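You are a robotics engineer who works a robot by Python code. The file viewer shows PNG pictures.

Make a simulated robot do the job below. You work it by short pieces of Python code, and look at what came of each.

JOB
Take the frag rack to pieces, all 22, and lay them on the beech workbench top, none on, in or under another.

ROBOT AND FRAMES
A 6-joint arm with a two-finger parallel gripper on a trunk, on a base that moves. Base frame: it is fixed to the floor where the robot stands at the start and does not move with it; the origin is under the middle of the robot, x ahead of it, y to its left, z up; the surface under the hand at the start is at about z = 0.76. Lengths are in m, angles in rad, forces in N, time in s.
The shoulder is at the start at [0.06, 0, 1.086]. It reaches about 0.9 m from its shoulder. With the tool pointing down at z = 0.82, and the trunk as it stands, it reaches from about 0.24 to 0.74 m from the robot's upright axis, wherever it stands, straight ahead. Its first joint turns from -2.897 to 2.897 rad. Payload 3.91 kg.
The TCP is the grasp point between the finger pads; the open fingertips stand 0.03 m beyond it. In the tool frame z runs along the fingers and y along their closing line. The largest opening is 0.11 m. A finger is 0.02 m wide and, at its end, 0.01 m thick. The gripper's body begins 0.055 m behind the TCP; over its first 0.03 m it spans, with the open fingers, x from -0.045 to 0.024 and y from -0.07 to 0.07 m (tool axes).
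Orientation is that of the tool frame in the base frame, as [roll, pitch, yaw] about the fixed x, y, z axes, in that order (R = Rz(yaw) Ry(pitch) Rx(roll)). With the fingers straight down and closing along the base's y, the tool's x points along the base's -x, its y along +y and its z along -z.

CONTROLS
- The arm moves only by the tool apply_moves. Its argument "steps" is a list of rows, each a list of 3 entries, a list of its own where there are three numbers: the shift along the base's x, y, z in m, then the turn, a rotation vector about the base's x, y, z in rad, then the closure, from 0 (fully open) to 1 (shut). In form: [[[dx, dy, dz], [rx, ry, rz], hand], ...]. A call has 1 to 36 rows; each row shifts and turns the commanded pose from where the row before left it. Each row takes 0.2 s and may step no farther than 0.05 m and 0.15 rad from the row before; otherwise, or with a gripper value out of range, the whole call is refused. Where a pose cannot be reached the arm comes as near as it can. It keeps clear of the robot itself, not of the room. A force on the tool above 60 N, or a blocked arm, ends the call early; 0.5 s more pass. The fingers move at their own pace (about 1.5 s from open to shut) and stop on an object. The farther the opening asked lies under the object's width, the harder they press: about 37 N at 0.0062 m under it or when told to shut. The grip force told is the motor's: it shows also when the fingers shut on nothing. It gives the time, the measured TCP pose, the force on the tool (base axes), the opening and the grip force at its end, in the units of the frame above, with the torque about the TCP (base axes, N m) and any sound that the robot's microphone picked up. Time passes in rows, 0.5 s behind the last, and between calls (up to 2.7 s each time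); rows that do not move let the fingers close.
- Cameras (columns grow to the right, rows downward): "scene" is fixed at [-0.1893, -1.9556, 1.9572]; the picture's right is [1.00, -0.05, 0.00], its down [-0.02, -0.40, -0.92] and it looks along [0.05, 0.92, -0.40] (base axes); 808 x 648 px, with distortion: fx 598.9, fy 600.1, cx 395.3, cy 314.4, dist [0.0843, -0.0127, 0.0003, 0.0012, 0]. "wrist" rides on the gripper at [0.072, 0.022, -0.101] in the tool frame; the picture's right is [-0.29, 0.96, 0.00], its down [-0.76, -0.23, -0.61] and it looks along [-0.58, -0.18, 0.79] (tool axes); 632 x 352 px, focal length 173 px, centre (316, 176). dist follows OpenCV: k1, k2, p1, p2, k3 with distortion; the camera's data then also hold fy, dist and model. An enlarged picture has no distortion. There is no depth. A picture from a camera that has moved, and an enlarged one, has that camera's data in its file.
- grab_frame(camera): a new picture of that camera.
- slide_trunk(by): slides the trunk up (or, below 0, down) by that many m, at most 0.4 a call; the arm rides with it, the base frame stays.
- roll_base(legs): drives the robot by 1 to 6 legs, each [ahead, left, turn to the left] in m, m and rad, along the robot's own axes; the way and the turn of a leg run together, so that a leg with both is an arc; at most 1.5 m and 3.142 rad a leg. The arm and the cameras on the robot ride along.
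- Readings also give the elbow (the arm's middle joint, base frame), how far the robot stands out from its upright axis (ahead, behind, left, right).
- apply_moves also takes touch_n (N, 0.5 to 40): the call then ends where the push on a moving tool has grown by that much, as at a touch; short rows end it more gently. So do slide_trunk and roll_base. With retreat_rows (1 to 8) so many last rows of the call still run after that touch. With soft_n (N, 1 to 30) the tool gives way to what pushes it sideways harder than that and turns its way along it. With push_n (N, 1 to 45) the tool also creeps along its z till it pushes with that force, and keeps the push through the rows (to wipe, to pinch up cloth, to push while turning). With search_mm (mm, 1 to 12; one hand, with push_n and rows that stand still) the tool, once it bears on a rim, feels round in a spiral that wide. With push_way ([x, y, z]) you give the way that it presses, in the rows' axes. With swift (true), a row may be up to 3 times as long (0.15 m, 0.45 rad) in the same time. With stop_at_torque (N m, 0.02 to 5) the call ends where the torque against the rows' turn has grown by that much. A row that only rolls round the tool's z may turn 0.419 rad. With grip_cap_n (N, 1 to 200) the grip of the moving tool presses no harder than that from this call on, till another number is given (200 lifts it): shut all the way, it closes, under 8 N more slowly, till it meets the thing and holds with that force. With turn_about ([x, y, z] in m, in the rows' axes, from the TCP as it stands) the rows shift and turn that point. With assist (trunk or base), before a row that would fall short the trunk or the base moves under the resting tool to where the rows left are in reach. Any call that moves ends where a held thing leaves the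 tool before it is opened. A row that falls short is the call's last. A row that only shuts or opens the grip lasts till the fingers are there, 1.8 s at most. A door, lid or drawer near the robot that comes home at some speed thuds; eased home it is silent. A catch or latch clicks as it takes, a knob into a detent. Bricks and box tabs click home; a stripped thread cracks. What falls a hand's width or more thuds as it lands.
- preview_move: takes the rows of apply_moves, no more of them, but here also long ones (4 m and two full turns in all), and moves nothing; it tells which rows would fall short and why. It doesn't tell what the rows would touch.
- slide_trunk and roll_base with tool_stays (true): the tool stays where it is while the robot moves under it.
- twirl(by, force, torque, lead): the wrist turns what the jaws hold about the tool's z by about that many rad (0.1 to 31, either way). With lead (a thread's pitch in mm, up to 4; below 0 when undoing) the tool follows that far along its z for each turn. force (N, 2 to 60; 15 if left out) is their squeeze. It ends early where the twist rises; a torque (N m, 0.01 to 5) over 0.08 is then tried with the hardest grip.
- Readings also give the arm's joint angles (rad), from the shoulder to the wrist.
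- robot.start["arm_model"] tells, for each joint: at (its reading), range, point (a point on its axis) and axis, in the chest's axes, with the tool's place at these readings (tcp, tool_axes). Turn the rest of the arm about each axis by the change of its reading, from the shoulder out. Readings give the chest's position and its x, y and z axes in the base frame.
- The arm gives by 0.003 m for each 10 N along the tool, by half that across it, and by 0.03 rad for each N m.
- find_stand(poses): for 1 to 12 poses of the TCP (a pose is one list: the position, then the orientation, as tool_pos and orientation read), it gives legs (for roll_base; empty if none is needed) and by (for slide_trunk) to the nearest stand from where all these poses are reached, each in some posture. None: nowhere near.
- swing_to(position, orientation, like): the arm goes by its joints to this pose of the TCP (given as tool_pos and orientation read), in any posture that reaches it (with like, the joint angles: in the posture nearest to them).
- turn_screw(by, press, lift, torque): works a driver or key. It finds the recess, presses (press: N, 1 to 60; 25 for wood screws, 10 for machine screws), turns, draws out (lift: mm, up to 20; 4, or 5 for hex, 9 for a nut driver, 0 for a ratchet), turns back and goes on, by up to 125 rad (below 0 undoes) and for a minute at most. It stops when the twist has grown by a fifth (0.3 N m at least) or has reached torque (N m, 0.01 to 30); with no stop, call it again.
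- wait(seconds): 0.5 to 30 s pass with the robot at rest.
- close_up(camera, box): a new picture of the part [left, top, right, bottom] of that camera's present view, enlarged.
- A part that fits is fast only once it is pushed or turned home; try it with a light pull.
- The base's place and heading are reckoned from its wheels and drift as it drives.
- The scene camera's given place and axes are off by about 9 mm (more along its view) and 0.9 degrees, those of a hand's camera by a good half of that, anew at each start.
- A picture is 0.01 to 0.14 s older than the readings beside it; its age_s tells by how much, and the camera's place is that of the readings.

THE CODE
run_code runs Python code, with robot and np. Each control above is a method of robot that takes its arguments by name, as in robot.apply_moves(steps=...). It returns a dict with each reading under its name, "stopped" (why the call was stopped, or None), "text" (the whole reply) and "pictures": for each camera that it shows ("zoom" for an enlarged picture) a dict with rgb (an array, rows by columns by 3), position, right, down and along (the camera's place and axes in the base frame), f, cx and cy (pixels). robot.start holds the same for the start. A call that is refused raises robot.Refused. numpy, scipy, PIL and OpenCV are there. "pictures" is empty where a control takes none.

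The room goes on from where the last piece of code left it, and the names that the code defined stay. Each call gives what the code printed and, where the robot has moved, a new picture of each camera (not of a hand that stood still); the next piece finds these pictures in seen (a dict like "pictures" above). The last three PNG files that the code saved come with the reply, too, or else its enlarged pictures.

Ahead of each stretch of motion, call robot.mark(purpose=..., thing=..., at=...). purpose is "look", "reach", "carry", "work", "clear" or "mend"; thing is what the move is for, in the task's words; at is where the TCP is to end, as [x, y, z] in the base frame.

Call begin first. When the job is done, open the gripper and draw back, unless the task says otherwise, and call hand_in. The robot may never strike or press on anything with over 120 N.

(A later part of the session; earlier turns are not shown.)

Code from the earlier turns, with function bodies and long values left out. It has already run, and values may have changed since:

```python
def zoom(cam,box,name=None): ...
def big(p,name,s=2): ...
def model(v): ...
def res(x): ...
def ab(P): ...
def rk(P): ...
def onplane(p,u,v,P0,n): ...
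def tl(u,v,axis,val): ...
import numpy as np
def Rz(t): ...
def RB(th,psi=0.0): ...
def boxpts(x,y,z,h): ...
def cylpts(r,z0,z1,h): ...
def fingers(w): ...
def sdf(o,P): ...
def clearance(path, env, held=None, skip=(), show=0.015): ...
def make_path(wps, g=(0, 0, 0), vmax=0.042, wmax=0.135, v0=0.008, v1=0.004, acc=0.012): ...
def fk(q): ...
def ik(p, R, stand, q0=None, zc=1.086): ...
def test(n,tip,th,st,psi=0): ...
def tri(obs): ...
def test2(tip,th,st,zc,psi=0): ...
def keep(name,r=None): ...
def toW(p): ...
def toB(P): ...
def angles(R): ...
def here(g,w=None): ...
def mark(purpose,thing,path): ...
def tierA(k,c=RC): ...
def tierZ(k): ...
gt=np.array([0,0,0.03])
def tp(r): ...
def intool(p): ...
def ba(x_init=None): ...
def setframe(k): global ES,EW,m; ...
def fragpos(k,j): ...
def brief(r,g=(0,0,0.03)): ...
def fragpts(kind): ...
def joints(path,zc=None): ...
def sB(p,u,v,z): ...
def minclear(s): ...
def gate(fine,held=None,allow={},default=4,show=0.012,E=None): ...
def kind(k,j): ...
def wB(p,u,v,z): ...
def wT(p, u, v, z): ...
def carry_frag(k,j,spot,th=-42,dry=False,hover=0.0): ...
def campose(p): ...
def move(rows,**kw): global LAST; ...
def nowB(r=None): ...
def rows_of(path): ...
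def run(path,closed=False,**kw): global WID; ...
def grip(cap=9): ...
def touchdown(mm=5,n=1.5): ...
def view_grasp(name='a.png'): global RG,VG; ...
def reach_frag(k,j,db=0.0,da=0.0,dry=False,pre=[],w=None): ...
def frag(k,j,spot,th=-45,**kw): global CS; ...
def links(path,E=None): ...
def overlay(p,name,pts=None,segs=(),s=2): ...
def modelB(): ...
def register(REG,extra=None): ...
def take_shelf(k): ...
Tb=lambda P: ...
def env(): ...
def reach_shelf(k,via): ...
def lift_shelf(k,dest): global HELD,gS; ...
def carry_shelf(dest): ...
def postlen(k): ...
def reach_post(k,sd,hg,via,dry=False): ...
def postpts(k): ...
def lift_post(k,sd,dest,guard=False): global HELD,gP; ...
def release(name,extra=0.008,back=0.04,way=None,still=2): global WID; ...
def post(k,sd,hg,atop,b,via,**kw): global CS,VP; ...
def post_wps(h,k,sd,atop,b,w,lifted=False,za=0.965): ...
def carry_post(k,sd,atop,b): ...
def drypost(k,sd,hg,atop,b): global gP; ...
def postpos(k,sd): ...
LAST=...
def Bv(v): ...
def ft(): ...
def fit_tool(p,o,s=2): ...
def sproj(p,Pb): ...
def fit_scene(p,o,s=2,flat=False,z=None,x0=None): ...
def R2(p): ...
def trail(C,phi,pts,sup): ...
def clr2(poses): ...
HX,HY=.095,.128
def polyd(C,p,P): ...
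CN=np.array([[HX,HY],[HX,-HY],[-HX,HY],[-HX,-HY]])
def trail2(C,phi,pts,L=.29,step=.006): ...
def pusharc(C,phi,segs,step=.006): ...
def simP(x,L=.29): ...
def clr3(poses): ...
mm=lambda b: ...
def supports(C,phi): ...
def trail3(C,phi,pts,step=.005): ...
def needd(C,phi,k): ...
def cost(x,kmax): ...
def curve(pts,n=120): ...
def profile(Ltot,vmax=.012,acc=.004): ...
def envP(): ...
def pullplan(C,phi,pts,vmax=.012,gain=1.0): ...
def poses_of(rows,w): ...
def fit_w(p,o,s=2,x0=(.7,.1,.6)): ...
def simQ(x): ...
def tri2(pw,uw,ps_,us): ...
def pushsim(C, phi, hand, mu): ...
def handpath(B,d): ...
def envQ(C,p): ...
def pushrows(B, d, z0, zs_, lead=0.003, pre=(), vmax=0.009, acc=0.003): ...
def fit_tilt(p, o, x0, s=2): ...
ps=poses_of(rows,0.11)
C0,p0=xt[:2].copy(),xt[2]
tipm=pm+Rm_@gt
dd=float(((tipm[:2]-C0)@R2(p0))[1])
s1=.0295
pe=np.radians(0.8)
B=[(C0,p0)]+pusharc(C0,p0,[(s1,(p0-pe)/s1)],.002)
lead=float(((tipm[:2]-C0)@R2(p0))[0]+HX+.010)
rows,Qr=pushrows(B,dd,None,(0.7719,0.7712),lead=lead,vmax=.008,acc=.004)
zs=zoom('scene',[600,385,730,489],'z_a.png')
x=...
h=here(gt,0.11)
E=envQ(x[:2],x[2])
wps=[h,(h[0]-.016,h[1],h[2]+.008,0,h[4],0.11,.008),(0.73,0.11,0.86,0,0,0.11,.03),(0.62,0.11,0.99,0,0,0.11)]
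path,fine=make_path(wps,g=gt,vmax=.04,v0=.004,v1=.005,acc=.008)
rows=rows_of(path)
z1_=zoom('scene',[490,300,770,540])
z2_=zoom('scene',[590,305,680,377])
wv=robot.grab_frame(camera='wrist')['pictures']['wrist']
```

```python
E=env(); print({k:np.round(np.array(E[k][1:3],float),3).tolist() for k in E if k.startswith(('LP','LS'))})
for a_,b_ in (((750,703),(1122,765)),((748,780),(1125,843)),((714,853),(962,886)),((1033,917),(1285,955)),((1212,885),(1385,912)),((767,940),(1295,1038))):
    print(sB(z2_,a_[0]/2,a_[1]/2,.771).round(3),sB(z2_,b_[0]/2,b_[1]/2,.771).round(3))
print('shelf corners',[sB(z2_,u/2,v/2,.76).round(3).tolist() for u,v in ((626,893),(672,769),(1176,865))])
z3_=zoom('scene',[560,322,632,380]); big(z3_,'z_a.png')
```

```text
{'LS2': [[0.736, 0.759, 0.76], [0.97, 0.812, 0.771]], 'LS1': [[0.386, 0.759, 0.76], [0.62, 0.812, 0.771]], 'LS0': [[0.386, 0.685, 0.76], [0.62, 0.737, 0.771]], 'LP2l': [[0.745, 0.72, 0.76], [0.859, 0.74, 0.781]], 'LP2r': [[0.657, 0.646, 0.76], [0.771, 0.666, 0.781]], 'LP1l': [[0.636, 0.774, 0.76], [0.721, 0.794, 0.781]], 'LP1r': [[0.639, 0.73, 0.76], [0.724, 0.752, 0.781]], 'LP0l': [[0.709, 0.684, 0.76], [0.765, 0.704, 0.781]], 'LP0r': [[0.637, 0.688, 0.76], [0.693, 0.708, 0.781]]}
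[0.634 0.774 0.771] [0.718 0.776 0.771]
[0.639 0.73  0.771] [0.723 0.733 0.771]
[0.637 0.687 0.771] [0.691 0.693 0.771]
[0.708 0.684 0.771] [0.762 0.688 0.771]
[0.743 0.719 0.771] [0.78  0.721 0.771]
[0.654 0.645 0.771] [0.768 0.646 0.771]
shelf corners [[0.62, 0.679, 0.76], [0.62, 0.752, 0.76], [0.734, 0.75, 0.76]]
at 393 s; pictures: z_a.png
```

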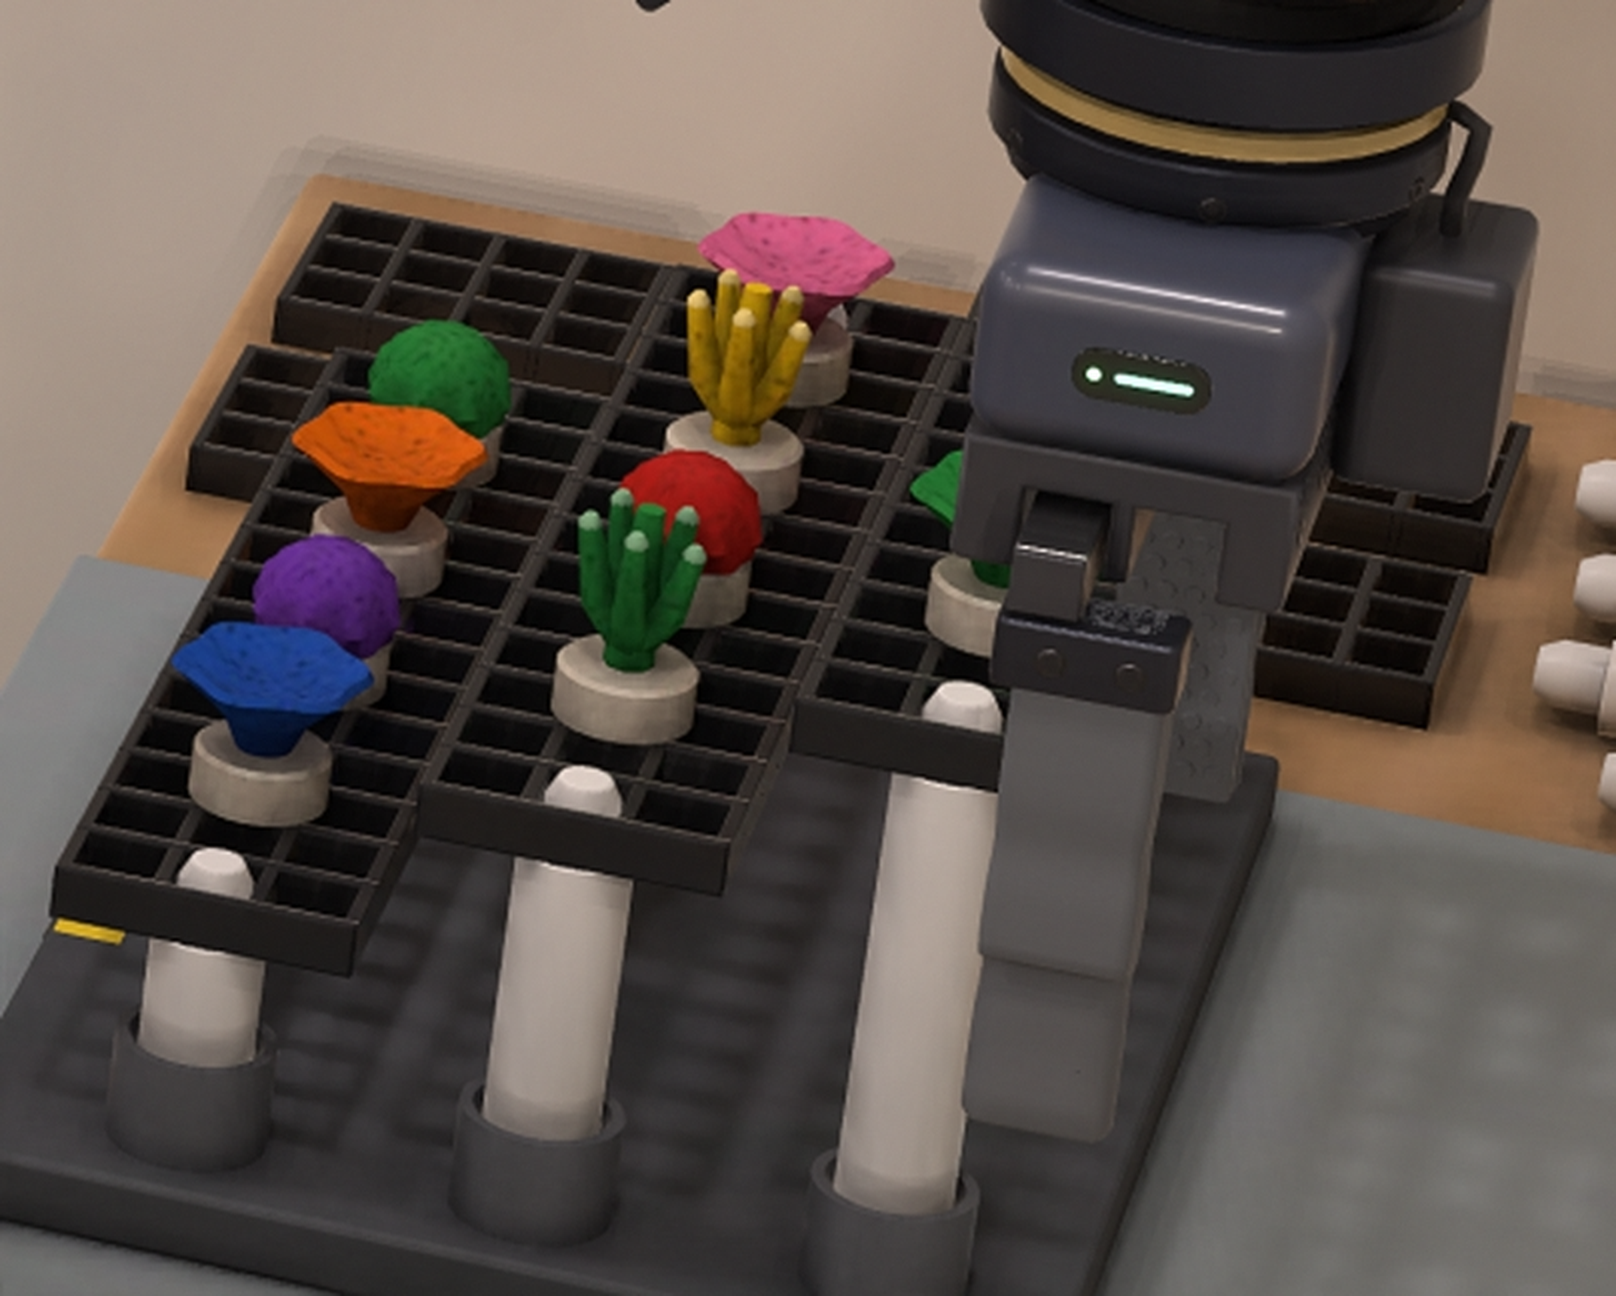

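Request:
hand_in()

```text
Handed in.
```

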